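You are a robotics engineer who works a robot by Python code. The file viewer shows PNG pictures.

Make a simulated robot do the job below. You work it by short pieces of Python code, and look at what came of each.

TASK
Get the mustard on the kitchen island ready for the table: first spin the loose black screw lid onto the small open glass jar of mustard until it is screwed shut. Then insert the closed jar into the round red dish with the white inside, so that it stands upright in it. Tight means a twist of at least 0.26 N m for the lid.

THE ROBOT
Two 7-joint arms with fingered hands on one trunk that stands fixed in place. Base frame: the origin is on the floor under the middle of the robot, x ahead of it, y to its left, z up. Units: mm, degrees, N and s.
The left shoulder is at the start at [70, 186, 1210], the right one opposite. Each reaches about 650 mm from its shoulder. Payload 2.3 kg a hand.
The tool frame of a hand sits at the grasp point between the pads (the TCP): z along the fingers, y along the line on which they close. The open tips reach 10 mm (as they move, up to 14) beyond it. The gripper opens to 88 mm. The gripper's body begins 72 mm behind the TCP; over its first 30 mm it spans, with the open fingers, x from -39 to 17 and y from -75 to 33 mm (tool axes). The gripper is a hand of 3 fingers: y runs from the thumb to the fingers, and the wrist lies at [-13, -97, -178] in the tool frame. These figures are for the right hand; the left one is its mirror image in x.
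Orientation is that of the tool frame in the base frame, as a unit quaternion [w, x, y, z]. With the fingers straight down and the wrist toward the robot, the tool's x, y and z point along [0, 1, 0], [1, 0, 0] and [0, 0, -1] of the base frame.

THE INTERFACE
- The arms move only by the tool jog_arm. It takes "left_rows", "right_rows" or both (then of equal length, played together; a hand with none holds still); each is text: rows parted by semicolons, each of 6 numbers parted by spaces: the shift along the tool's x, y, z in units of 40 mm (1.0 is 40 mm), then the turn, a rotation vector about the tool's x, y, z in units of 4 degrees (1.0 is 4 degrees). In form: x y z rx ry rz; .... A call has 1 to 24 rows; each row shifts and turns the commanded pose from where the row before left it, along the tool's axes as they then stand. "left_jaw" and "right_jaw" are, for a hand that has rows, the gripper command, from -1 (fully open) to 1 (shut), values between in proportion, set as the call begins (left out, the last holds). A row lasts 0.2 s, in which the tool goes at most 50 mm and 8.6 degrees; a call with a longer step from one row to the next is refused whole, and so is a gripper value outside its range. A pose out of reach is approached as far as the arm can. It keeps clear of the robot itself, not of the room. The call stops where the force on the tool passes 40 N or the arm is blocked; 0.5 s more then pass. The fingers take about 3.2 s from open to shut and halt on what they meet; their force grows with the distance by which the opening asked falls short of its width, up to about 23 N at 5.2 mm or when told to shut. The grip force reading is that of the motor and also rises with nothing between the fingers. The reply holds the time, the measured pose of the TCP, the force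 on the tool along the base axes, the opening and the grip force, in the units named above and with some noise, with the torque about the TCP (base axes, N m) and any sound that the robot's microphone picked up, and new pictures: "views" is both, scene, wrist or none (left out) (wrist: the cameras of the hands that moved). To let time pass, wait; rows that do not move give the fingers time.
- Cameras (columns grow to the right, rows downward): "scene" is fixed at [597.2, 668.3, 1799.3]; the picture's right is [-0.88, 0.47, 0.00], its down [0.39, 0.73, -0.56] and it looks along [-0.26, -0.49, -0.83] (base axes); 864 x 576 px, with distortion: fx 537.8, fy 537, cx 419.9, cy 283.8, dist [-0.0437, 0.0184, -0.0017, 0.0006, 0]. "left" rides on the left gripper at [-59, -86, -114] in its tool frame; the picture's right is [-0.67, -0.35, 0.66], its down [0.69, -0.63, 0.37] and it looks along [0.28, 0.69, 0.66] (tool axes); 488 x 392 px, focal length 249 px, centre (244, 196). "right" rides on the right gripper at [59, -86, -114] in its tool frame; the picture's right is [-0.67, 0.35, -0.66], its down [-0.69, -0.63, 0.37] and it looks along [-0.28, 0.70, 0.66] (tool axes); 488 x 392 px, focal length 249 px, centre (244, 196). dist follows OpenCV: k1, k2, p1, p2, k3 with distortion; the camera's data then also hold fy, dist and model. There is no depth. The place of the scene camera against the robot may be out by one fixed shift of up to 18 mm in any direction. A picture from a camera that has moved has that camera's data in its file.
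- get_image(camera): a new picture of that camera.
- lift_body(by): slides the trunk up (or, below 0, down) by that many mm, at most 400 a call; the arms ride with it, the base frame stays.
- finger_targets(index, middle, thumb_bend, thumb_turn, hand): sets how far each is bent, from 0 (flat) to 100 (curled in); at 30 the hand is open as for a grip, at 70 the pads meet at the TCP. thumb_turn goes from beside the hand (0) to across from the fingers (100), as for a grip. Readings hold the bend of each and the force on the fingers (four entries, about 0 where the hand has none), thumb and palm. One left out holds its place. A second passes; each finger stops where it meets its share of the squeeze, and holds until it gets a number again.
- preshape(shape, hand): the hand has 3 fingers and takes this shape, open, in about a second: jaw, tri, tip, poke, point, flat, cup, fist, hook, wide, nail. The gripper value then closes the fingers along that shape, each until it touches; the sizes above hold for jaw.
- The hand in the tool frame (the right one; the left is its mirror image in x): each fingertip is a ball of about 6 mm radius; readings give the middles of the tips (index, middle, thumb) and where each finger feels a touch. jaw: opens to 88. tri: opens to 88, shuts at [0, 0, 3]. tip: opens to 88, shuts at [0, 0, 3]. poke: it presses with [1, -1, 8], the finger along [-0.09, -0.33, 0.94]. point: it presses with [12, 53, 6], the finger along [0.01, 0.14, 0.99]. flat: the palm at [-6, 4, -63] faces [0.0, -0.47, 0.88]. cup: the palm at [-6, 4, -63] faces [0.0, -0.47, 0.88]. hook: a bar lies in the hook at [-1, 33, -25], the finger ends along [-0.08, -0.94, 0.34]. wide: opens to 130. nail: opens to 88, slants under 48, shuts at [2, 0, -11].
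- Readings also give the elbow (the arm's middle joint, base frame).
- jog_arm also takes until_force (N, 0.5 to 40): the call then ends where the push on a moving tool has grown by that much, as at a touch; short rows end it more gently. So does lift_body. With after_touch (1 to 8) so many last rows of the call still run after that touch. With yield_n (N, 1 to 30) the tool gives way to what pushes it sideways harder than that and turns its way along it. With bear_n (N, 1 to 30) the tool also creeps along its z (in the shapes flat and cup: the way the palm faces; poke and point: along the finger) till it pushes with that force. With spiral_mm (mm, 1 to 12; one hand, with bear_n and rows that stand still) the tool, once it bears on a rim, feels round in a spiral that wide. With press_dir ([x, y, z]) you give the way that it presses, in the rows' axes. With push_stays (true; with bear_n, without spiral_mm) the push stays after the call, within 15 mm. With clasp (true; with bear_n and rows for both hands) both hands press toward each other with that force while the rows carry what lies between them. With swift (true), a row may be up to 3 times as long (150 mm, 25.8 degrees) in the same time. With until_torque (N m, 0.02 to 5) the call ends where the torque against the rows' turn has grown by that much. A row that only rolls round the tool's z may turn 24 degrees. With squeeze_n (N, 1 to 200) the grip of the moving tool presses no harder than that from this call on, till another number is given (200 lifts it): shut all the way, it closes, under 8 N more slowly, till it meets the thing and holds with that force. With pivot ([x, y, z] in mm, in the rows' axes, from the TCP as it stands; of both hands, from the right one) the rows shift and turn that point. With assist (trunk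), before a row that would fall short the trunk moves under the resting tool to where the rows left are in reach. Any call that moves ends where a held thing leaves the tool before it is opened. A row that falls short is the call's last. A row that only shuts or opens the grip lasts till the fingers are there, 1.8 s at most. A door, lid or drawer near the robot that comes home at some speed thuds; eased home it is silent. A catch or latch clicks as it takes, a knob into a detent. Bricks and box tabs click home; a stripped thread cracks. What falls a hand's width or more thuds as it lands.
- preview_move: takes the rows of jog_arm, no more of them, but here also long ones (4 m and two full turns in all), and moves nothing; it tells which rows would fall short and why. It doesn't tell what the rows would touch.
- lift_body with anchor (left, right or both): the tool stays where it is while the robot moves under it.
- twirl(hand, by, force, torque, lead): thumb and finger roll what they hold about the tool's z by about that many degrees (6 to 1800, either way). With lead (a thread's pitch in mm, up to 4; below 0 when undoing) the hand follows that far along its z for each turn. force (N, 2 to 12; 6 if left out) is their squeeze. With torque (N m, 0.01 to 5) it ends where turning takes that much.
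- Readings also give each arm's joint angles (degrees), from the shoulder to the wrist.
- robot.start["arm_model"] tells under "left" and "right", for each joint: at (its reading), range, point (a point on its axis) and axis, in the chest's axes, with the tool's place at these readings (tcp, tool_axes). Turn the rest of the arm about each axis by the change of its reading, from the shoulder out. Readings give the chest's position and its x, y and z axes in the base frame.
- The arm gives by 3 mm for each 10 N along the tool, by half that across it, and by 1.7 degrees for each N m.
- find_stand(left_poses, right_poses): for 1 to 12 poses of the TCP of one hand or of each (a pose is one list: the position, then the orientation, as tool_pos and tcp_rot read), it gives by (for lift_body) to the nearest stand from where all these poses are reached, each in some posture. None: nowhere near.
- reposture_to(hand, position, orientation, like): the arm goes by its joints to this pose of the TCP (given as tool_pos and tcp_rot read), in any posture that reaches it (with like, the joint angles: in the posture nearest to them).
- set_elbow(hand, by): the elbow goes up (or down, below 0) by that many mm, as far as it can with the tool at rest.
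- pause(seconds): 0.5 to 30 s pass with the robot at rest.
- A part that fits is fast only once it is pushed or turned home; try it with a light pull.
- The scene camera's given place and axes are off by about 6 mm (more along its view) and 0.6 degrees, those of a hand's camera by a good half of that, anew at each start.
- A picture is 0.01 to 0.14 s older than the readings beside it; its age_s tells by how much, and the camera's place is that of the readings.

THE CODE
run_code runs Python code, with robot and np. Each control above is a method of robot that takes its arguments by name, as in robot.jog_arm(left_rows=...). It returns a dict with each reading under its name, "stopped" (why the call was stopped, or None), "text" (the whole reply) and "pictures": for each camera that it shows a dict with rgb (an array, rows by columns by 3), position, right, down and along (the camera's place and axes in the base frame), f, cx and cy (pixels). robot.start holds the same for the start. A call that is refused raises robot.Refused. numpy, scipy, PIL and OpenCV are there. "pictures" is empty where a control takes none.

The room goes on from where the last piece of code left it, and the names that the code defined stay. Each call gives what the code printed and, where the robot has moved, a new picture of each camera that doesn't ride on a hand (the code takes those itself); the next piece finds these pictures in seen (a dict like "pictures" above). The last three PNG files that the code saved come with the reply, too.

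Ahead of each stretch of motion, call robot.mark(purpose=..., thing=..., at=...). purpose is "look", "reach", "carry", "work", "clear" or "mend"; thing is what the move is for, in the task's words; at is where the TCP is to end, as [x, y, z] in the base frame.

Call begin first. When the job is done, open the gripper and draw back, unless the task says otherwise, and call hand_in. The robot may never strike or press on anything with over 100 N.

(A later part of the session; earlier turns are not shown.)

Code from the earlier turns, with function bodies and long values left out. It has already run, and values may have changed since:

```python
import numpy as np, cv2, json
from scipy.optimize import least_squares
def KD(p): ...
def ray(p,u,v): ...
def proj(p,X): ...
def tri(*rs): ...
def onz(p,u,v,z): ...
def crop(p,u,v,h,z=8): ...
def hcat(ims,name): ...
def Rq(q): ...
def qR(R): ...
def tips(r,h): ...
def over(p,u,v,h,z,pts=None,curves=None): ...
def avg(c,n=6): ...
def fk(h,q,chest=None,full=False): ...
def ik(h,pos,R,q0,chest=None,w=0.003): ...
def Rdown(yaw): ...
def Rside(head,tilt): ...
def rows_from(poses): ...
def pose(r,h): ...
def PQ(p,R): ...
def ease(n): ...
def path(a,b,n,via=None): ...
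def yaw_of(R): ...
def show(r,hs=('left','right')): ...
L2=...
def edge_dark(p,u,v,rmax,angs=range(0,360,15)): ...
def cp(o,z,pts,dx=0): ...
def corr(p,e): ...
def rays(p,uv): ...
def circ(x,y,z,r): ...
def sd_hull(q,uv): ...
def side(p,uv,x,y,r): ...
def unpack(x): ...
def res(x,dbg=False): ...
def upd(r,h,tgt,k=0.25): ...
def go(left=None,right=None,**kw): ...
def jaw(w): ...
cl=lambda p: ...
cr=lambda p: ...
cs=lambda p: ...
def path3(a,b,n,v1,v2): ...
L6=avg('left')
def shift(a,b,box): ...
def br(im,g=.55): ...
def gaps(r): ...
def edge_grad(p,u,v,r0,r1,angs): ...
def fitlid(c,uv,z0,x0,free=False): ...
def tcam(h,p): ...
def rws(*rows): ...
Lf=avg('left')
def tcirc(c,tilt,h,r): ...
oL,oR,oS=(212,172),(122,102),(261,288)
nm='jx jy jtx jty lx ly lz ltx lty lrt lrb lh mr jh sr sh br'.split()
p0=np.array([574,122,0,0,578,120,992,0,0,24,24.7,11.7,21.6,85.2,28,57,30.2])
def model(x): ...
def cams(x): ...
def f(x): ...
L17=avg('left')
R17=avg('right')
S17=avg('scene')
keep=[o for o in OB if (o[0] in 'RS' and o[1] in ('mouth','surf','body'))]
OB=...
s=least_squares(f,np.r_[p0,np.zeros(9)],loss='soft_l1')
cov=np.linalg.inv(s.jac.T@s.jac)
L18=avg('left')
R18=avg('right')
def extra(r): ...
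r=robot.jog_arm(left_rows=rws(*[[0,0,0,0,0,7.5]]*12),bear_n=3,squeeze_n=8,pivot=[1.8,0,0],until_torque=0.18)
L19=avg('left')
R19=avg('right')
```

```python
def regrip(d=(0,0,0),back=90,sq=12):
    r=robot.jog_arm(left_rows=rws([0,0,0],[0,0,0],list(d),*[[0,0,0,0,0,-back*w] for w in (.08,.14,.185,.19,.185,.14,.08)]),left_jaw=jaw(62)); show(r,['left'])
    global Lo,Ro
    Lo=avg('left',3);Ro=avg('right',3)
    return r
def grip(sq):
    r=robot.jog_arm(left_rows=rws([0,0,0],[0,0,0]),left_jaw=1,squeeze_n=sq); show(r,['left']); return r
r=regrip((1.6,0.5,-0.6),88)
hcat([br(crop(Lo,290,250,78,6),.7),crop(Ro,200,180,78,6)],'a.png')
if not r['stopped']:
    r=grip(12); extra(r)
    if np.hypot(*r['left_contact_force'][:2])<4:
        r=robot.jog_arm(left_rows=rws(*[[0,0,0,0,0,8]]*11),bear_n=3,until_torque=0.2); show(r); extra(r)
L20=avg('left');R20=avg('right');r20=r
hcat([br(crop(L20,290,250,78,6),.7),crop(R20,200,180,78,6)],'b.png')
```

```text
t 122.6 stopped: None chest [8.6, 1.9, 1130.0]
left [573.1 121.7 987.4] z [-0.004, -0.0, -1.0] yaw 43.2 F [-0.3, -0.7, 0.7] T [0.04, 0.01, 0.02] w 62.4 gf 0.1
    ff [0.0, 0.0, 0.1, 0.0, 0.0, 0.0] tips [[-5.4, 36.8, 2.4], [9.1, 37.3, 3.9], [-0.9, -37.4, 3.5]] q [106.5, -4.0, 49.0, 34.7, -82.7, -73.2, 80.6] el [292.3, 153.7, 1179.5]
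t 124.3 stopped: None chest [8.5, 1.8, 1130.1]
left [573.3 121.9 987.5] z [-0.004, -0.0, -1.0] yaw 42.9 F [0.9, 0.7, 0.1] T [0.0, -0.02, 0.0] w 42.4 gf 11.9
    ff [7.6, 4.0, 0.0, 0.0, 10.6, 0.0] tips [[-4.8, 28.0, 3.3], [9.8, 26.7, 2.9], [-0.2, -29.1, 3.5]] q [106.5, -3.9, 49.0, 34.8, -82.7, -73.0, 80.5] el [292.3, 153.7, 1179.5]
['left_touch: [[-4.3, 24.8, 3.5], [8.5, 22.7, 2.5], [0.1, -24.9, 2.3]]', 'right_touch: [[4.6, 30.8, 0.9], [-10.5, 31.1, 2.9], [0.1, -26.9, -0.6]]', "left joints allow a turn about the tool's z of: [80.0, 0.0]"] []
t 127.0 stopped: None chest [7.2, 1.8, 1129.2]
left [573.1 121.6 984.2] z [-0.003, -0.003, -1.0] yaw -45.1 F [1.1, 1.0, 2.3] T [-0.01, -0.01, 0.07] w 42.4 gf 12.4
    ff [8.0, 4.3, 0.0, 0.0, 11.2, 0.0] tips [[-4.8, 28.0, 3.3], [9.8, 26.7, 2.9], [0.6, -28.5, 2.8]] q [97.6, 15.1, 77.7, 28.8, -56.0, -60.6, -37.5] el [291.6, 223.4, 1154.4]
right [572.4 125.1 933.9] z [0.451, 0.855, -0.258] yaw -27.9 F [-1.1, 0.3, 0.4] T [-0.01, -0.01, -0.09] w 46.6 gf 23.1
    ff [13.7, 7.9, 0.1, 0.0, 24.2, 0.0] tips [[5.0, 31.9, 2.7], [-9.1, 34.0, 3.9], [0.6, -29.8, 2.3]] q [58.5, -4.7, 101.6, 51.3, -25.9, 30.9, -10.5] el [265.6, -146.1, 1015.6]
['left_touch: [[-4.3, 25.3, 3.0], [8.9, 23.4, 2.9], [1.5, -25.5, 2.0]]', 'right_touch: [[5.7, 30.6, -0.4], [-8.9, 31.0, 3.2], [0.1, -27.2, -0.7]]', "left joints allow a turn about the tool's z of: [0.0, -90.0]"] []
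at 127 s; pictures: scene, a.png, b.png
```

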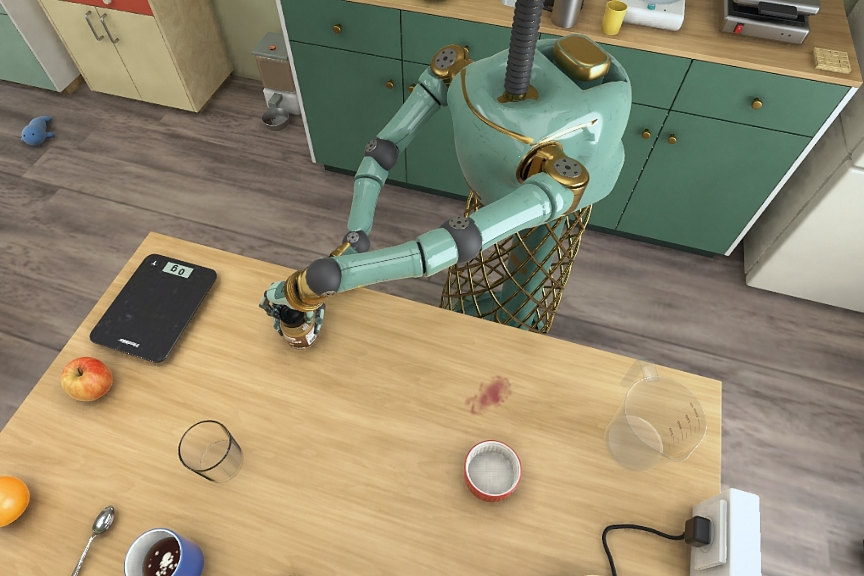

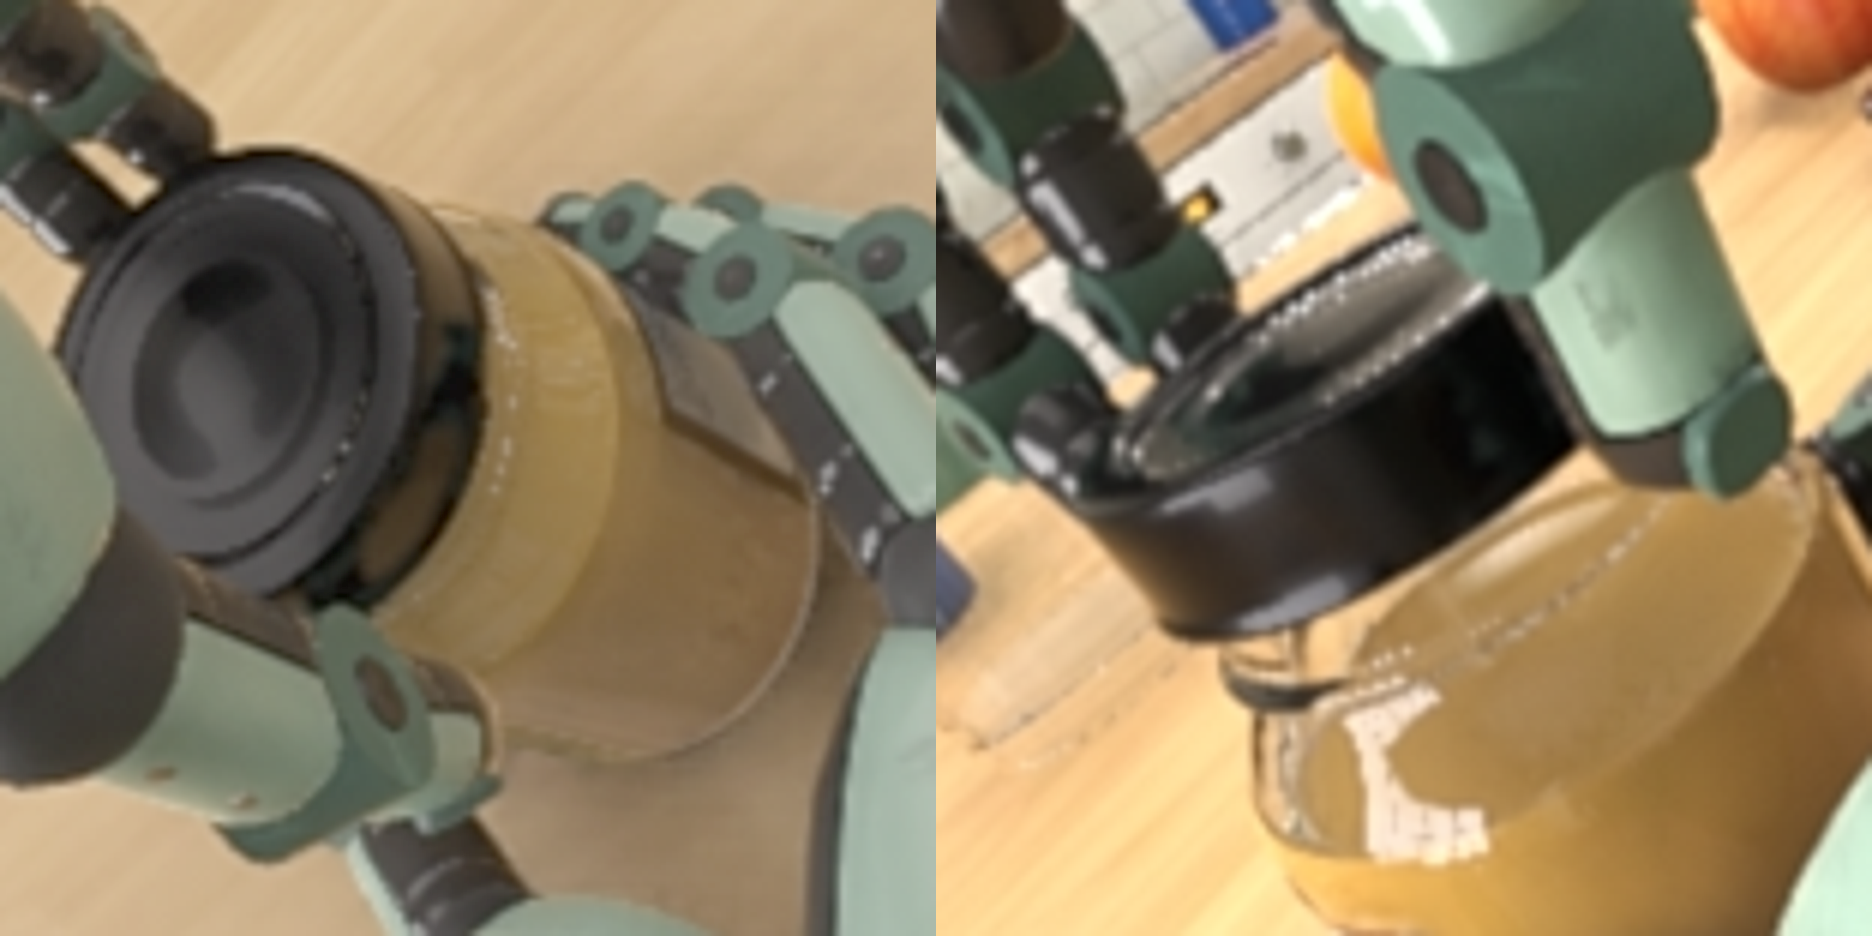

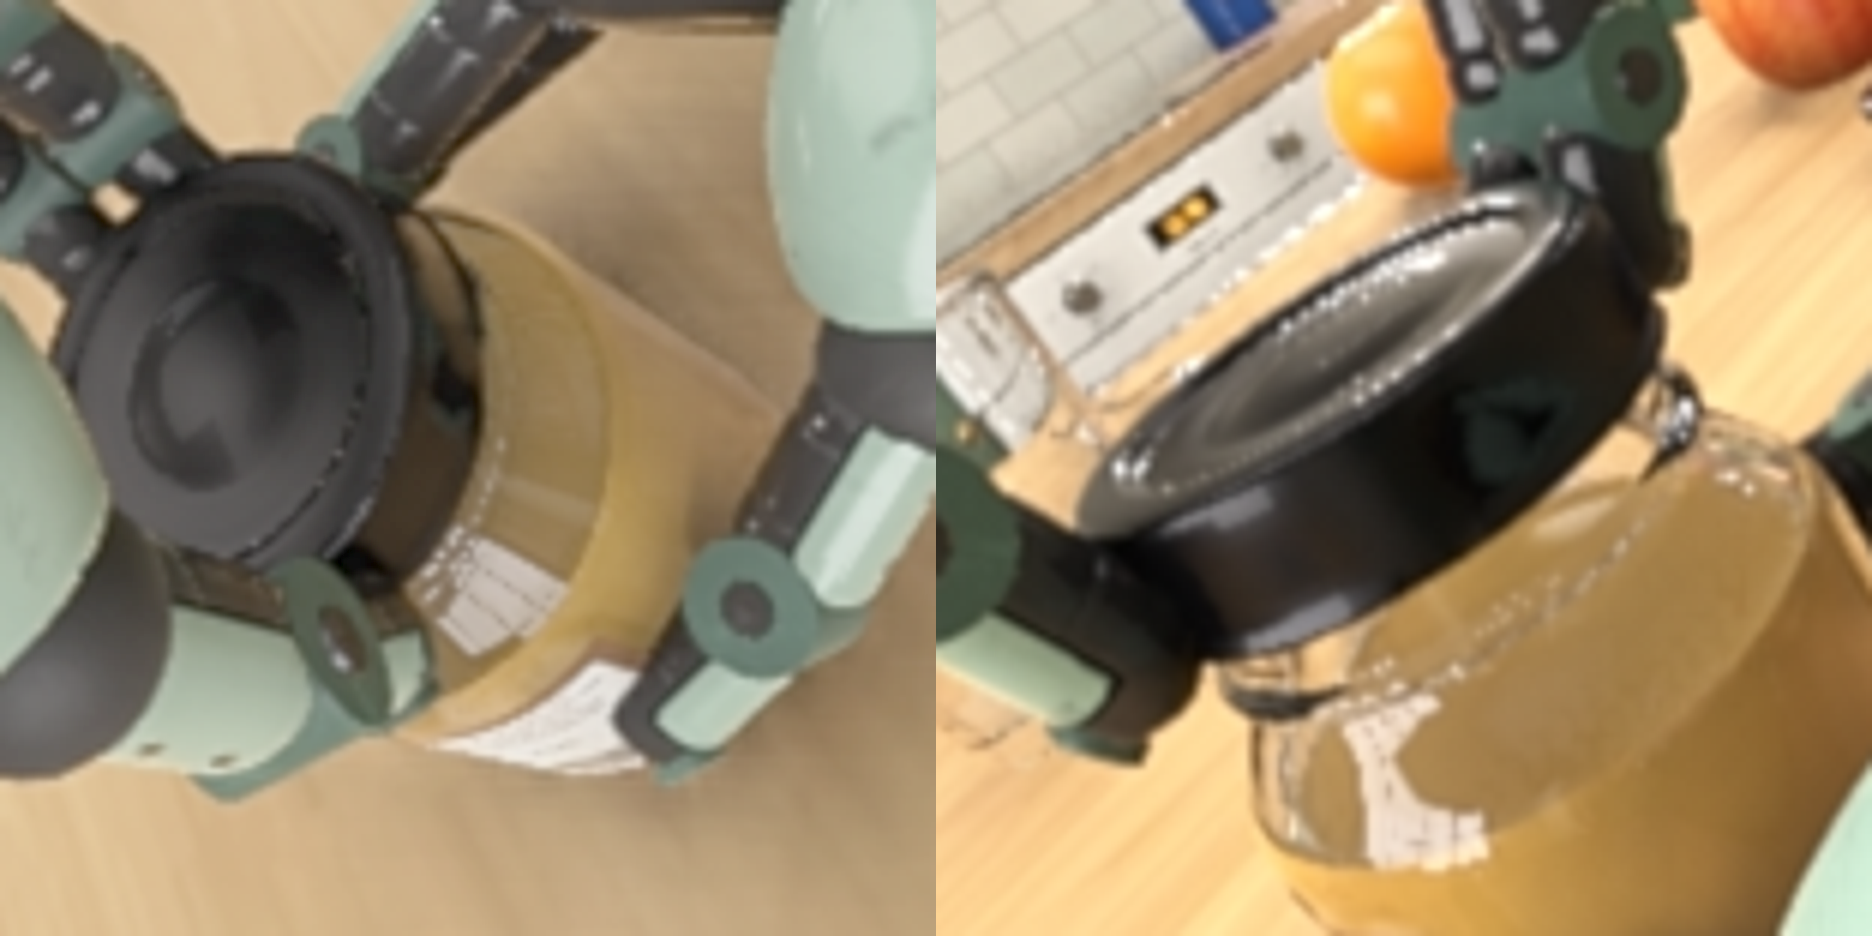

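```python
r=regrip((0,0,-1.0),88)
if not r['stopped']:
    r=grip(13)
    if np.hypot(*r['left_contact_force'][:2])<4:
        r=robot.jog_arm(left_rows=rws(*[[0,0,0,0,0,88/14]]*14),bear_n=3,until_torque=0.25); show(r); extra(r)
L21=avg('left');R21=avg('right');r21=r
hcat([br(crop(L21,290,250,78,6),.7),crop(R21,200,180,78,6)],'b.png')
```

```text
t 130.5 stopped: None chest [8.0, 1.9, 1130.3]
left [570.7 122.1 985.3] z [-0.004, 0.006, -1.0] yaw 43.0 F [-0.3, 0.8, -0.5] T [-0.02, -0.01, 0.0] w 62.1 gf 0.0
    ff [0.0, 0.0, 0.1, 0.0, 0.0, 0.0] tips [[-5.6, 36.6, 3.2], [9.1, 37.5, 3.0], [0.5, -37.9, 1.3]] q [108.3, -6.1, 39.8, 34.7, -73.6, -70.3, 80.0] el [288.8, 146.2, 1184.7]
t 132.5 stopped: None chest [7.9, 1.9, 1130.3]
left [570.6 122.4 985.2] z [-0.004, 0.006, -1.0] yaw 43.0 F [-0.6, 0.9, -0.3] T [0.01, -0.01, 0.01] w 42.7 gf 12.9
    ff [8.9, 4.0, 0.0, 0.0, 12.6, 0.0] tips [[-4.9, 27.6, 3.7], [10.0, 27.8, 2.5], [0.3, -28.7, 3.3]] q [108.2, -6.1, 39.8, 34.7, -73.6, -70.3, 80.0] el [288.8, 146.2, 1184.7]
t 135.8 stopped: None chest [7.0, 1.0, 1130.1]
left [573.7 121.8 983.5] z [0.008, 0.001, -1.0] yaw -45.0 F [3.5, -0.6, 3.3] T [0.03, 0.0, 0.25] w 42.7 gf 13.0
    ff [8.7, 5.5, 0.0, 0.0, 10.2, 0.0] tips [[-5.4, 29.7, 3.2], [9.4, 26.6, 3.0], [-1.5, -28.7, 1.5]] q [98.8, 15.9, 72.8, 31.2, -51.9, -58.1, -37.3] el [294.1, 227.0, 1159.0]
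right [572.2 124.  932.9] z [0.458, 0.852, -0.255] yaw -28.2 F [-3.2, -0.4, 0.6] T [-0.04, -0.09, -0.21] w 46.4 gf 23.0
    ff [11.7, 8.1, 0.1, 0.1, 24.0, 0.1] tips [[4.9, 31.7, 3.5], [-9.1, 34.1, 3.2], [-0.1, -29.7, 1.5]] q [58.4, -4.7, 101.6, 51.5, -26.1, 31.4, -10.5] el [265.0, -145.5, 1015.3]
['left_touch: [[-4.2, 26.5, 3.4], [9.0, 23.3, 2.8], [-1.4, -23.7, 2.8]]', 'right_touch: [[5.0, 29.8, 1.3], [-9.3, 30.7, 2.4], [-0.1, -27.5, -0.6]]', "left joints allow a turn about the tool's z of: [0.0, -90.0]"] []
at 136 s; pictures: scene, b.png
```

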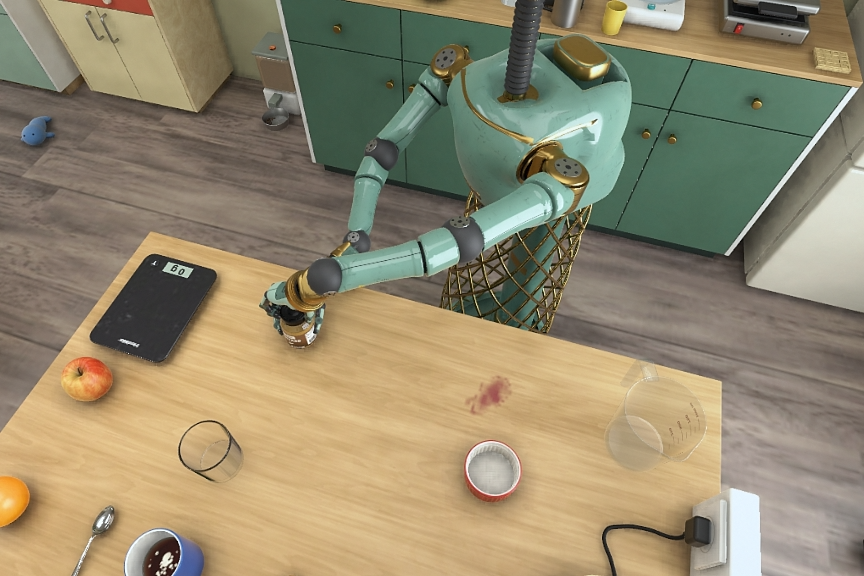

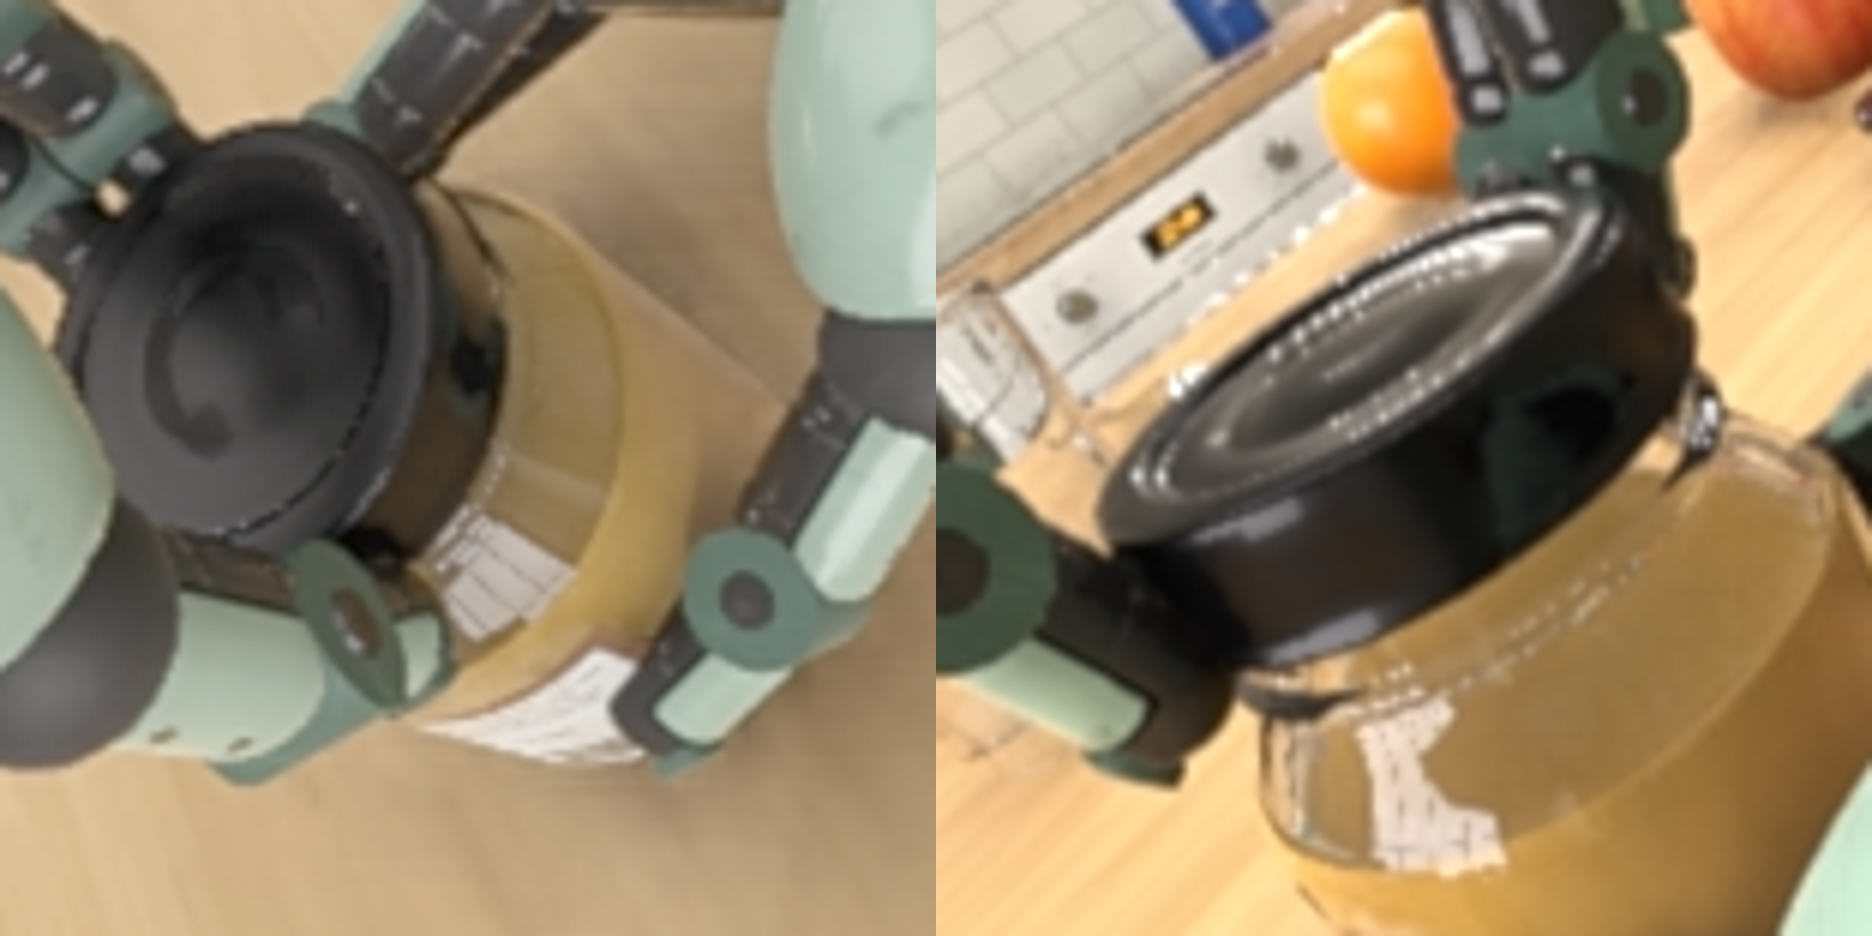

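```python
r=regrip((-0.6,0,-1.8),50)
hcat([br(crop(Lo,290,250,78,6),.7),crop(Ro,200,180,78,6)],'a.png')
if not r['stopped']:
    r=grip(19); extra(r); print(r['right_wrist_torque'],r['right_contact_force'])
    if np.hypot(*r['left_contact_force'][:2])<4:
        r=robot.jog_arm(left_rows=rws(*[[0,0,0.02,0,0,1.6]]*24),until_torque=0.34); show(r); extra(r)
L22=avg('left');R22=avg('right');r22=r
hcat([br(crop(L22,290,250,78,6),.7),crop(R22,200,180,78,6)],'b.png')
```

```text
t 140.7 stopped: None chest [8.0, 2.1, 1130.4]
left [566.8 122.6 981.6] z [-0.001, 0.001, -1.0] yaw 4.9 F [0.2, -0.2, -0.6] T [0.03, 0.03, 0.0] w 61.6 gf 0.1
    ff [0.1, 0.0, 0.0, 0.1, 0.0, 0.1] tips [[-4.7, 37.1, 2.8], [9.3, 36.5, 3.6], [-0.1, -38.2, 1.9]] q [118.3, 10.8, 39.3, 63.7, -73.7, -42.1, 54.1] el [277.7, 213.3, 1221.6]
t 142.6 stopped: None chest [8.3, 1.8, 1130.4]
left [567.1 122.3 981.3] z [-0.003, 0.003, -1.0] yaw 4.9 F [1.4, -0.3, -1.3] T [-0.01, -0.01, -0.01] w 41.7 gf 18.9
    ff [11.2, 6.4, 0.0, 0.2, 17.1, 0.0] tips [[-5.4, 31.6, 3.1], [10.1, 29.4, 3.2], [-0.2, -23.7, 2.3]] q [118.3, 10.8, 39.3, 63.7, -73.8, -42.1, 54.0] el [277.7, 213.3, 1221.6]
['left_touch: [[-4.8, 29.5, 2.7], [9.1, 25.9, 2.5], [-0.8, -20.4, 1.6]]', 'right_touch: [[4.7, 29.8, 0.5], [-8.8, 31.1, 2.1], [0.0, -27.1, 0.2]]', "left joints allow a turn about the tool's z of: [50.0, -40.0]"] []
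[-0.02, -0.04, 0.0] [-0.2, 0.3, 0.4]
t 145.9 stopped: stopped in row 9 (left hand): the torque grew by the amount asked; the commanded pose is now the measured one chest [7.9, 2.5, 1130.4]
left [568.6 123.2 981.9] z [-0.003, -0.003, -1.0] yaw -7.4 F [0.0, 0.5, 0.2] T [0.02, -0.02, 0.34] w 41.1 gf 18.6
    ff [11.8, 7.7, 0.0, 0.0, 17.7, 0.0] tips [[-5.4, 31.6, 3.1], [10.2, 29.1, 2.7], [-0.2, -23.7, 2.3]] q [115.6, 16.0, 44.8, 62.4, -70.1, -39.5, 34.8] el [280.0, 233.3, 1212.6]
right [571.9 126.3 932.9] z [0.468, 0.845, -0.26] yaw -29.0 F [-0.4, 0.2, 0.0] T [-0.04, -0.03, -0.31] w 45.8 gf 22.8
    ff [13.9, 7.2, 0.1, 0.0, 24.5, 0.0] tips [[5.7, 31.9, 2.2], [-9.1, 34.1, 3.2], [0.7, -30.1, 2.3]] q [58.3, -5.1, 101.7, 51.1, -26.2, 32.0, -10.4] el [262.9, -141.3, 1014.3]
['left_touch: [[-4.5, 29.0, 3.0], [7.9, 26.3, 2.7], [-0.3, -21.1, 2.6]]', 'right_touch: [[5.0, 29.2, 2.1], [-8.9, 30.3, 2.5], [1.0, -27.8, -0.9]]', "left joints allow a turn about the tool's z of: [40.0, -50.0]"] ['stopped in row 9 (left hand): the torque grew by the amount asked; the commanded pose is now the measured one']
at 146 s; pictures: scene, a.png, b.png
```

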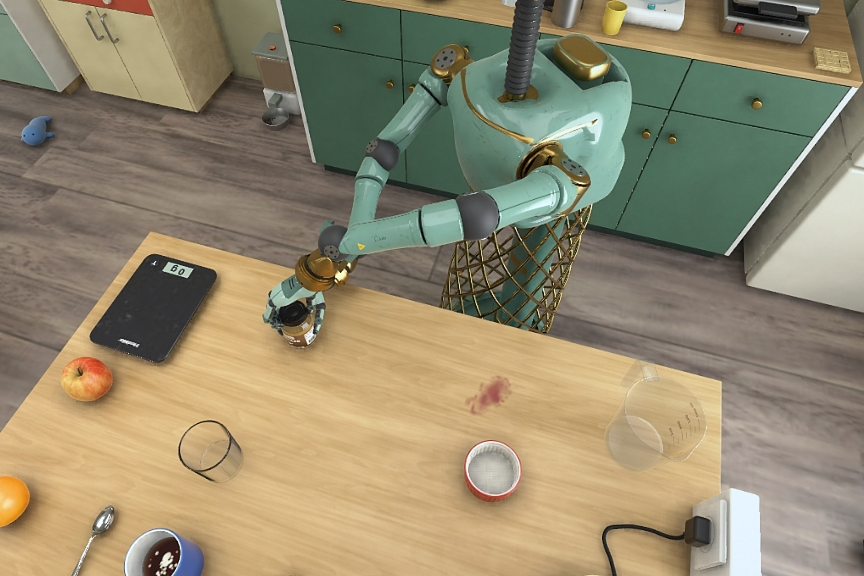

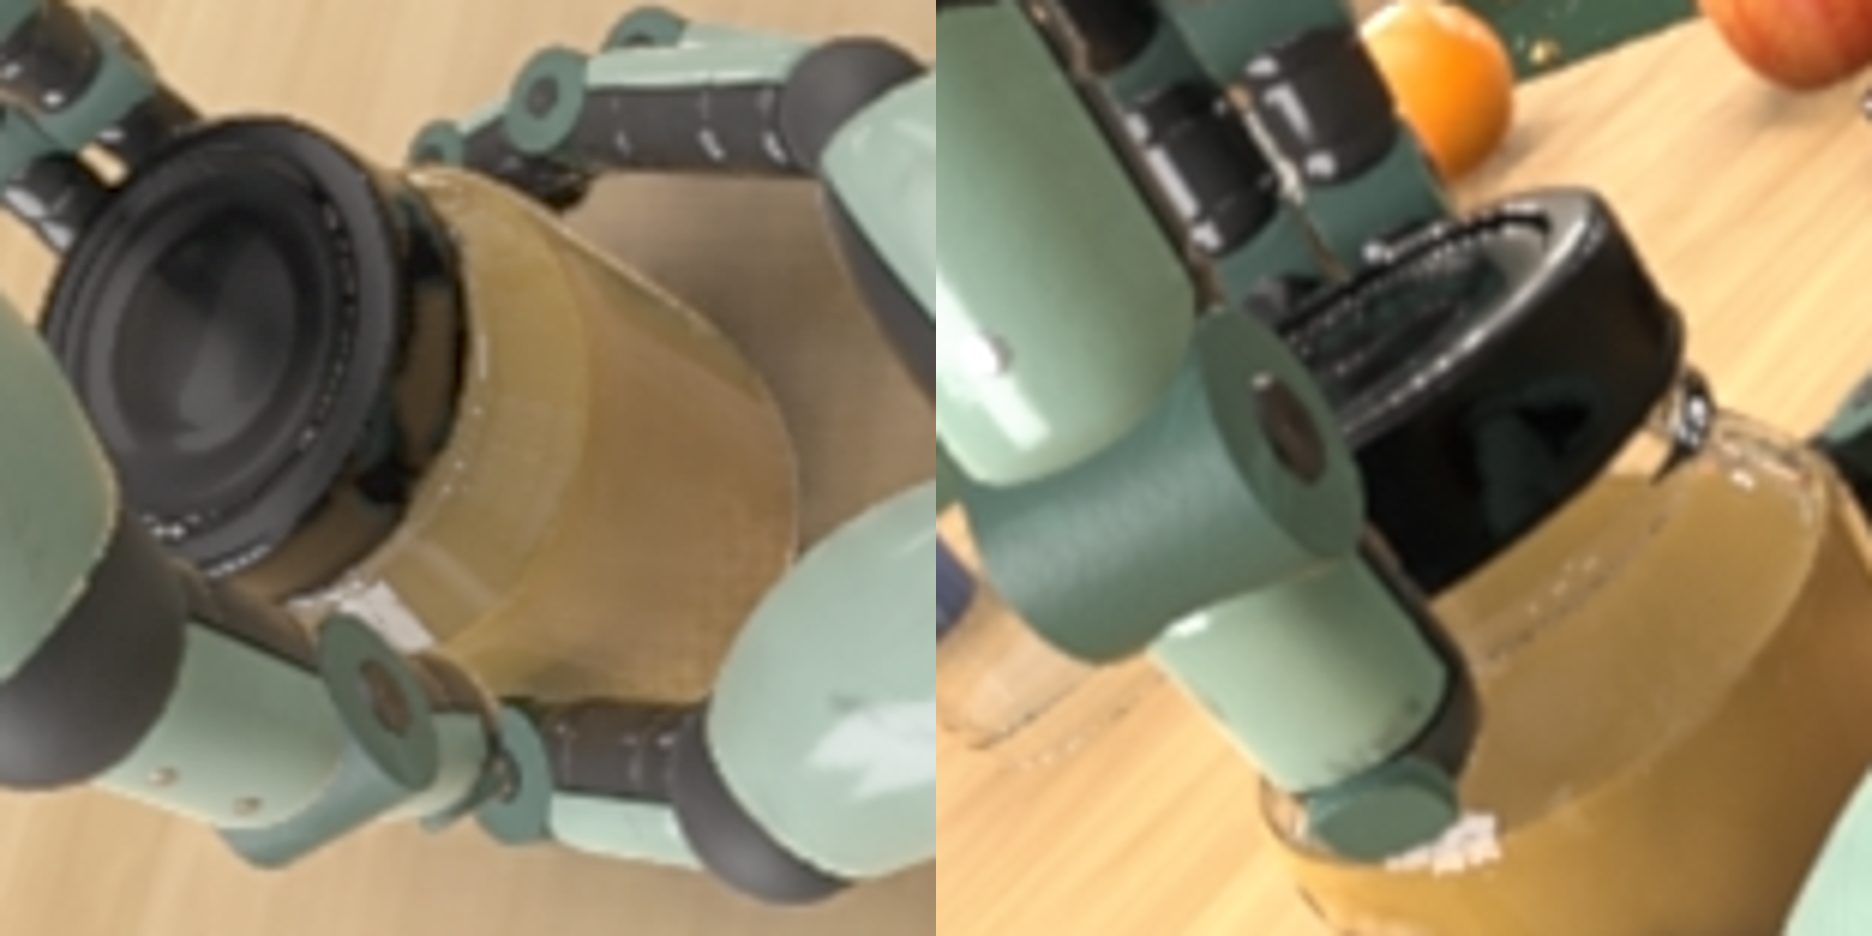

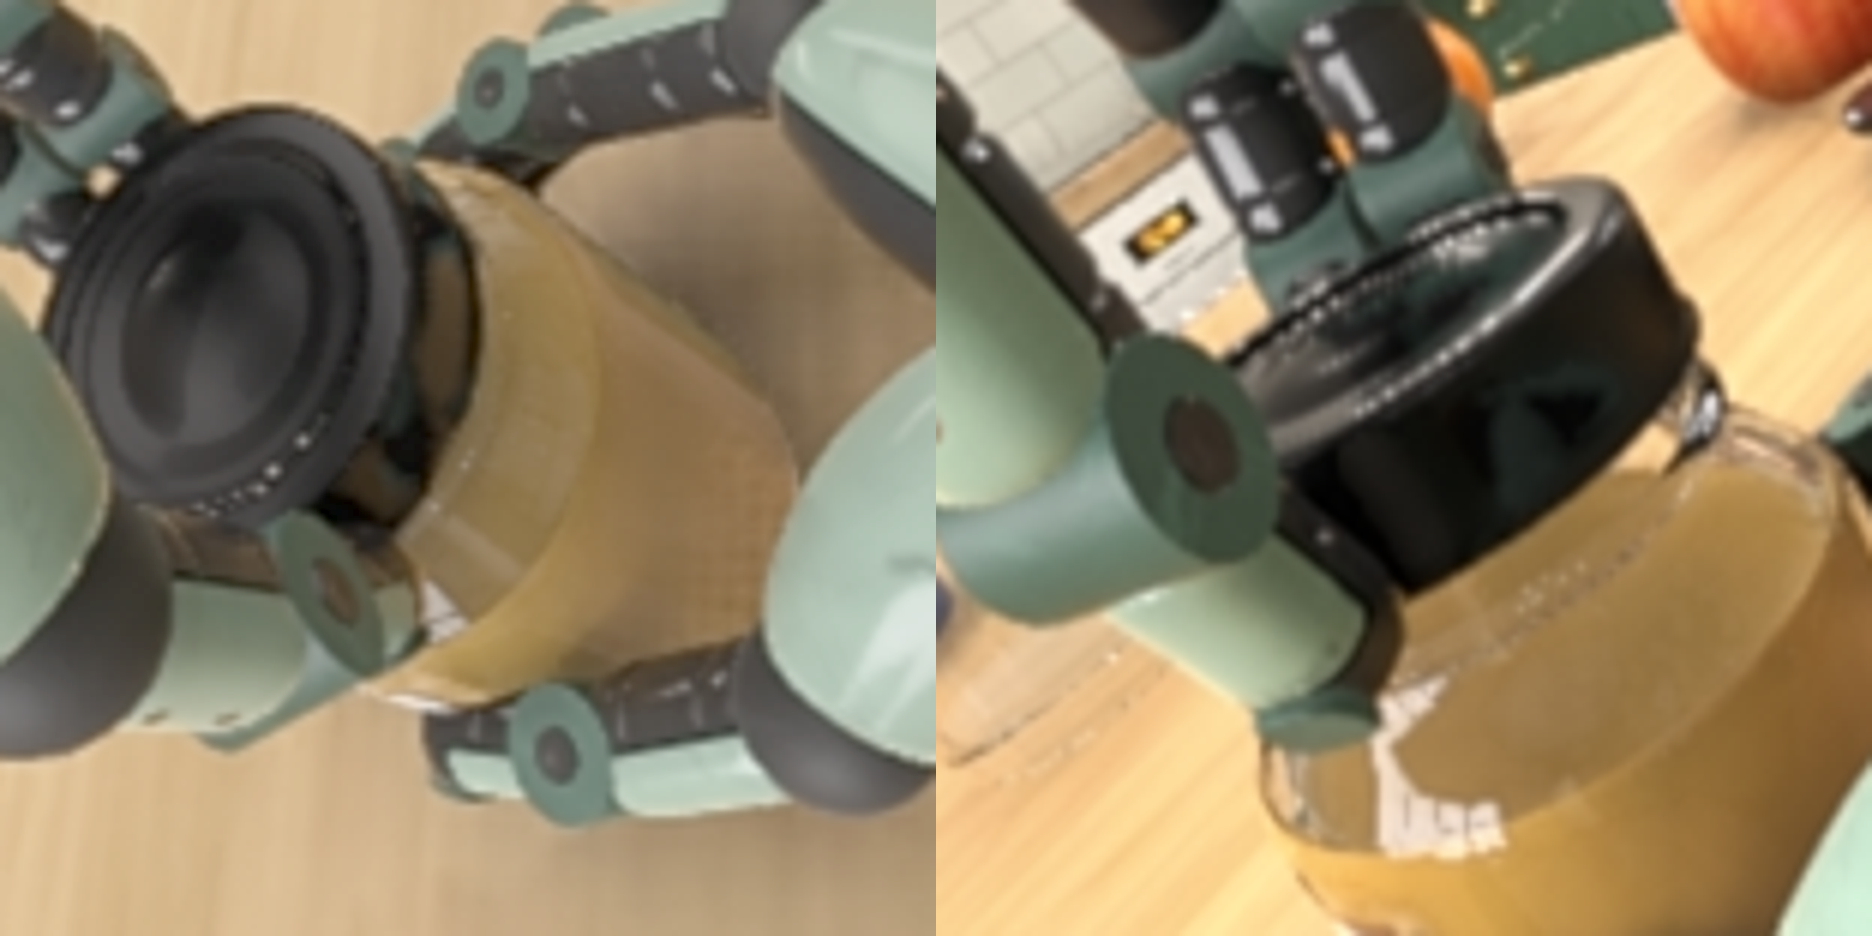

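```python
r=robot.jog_arm(left_rows=rws(*[[0,0,0,0,0,1.0]]*7),until_torque=0.07,pivot=[0,3,0]); show(r); extra(r)
L23=avg('left');R23=avg('right');S23=avg('scene');r23=r
hcat([br(crop(L23,290,250,78,6),.7),crop(R23,200,200,98,5)],'b.png')
# dish from the pictures already taken
hcat([crop(S23,493,470,40,10),crop(Lf,220,312,50,8)],'a.png')
hcat([crop(L6,133,338,45,9),crop(L2,140,290,45,9)],'c.png')
```

```text
t 148.9 stopped: stopped in row 7 (left hand): the torque grew by the amount asked; the commanded pose is now the measured one chest [8.1, 2.4, 1130.4]
left [567.9 122.9 981.6] z [-0.011, -0.006, -1.0] yaw -13.1 F [1.3, -1.1, 0.5] T [-0.01, -0.02, 0.31] w 41.0 gf 18.8
    ff [12.6, 7.0, 0.0, 0.0, 18.2, 0.0] tips [[-5.4, 31.6, 3.1], [10.2, 29.1, 2.7], [-0.2, -23.7, 2.3]] q [113.7, 18.2, 48.4, 60.7, -67.4, -39.7, 24.3] el [279.2, 243.0, 1204.8]
right [572.9 123.8 933. ] z [0.475, 0.84, -0.262] yaw -29.5 F [-1.1, 0.5, -0.2] T [-0.01, -0.03, -0.34] w 45.6 gf 23.0
    ff [13.6, 7.3, 0.1, 0.1, 23.5, 0.0] tips [[5.7, 31.9, 2.2], [-9.1, 34.1, 3.2], [0.0, -30.1, 2.5]] q [58.3, -5.2, 101.6, 51.4, -25.8, 33.1, -10.6] el [263.9, -142.2, 1013.9]
['left_touch: [[-5.4, 28.7, 2.9], [7.9, 26.3, 1.9], [0.1, -21.3, 2.6]]', 'right_touch: [[5.4, 29.5, 1.7], [-8.4, 29.6, 2.2], [0.4, -26.4, -2.0]]', "left joints allow a turn about the tool's z of: [30.0, -60.0]"] ['stopped in row 7 (left hand): the torque grew by the amount asked; the commanded pose is now the measured one']
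at 149 s; pictures: scene, b.png, a.png, c.png
```

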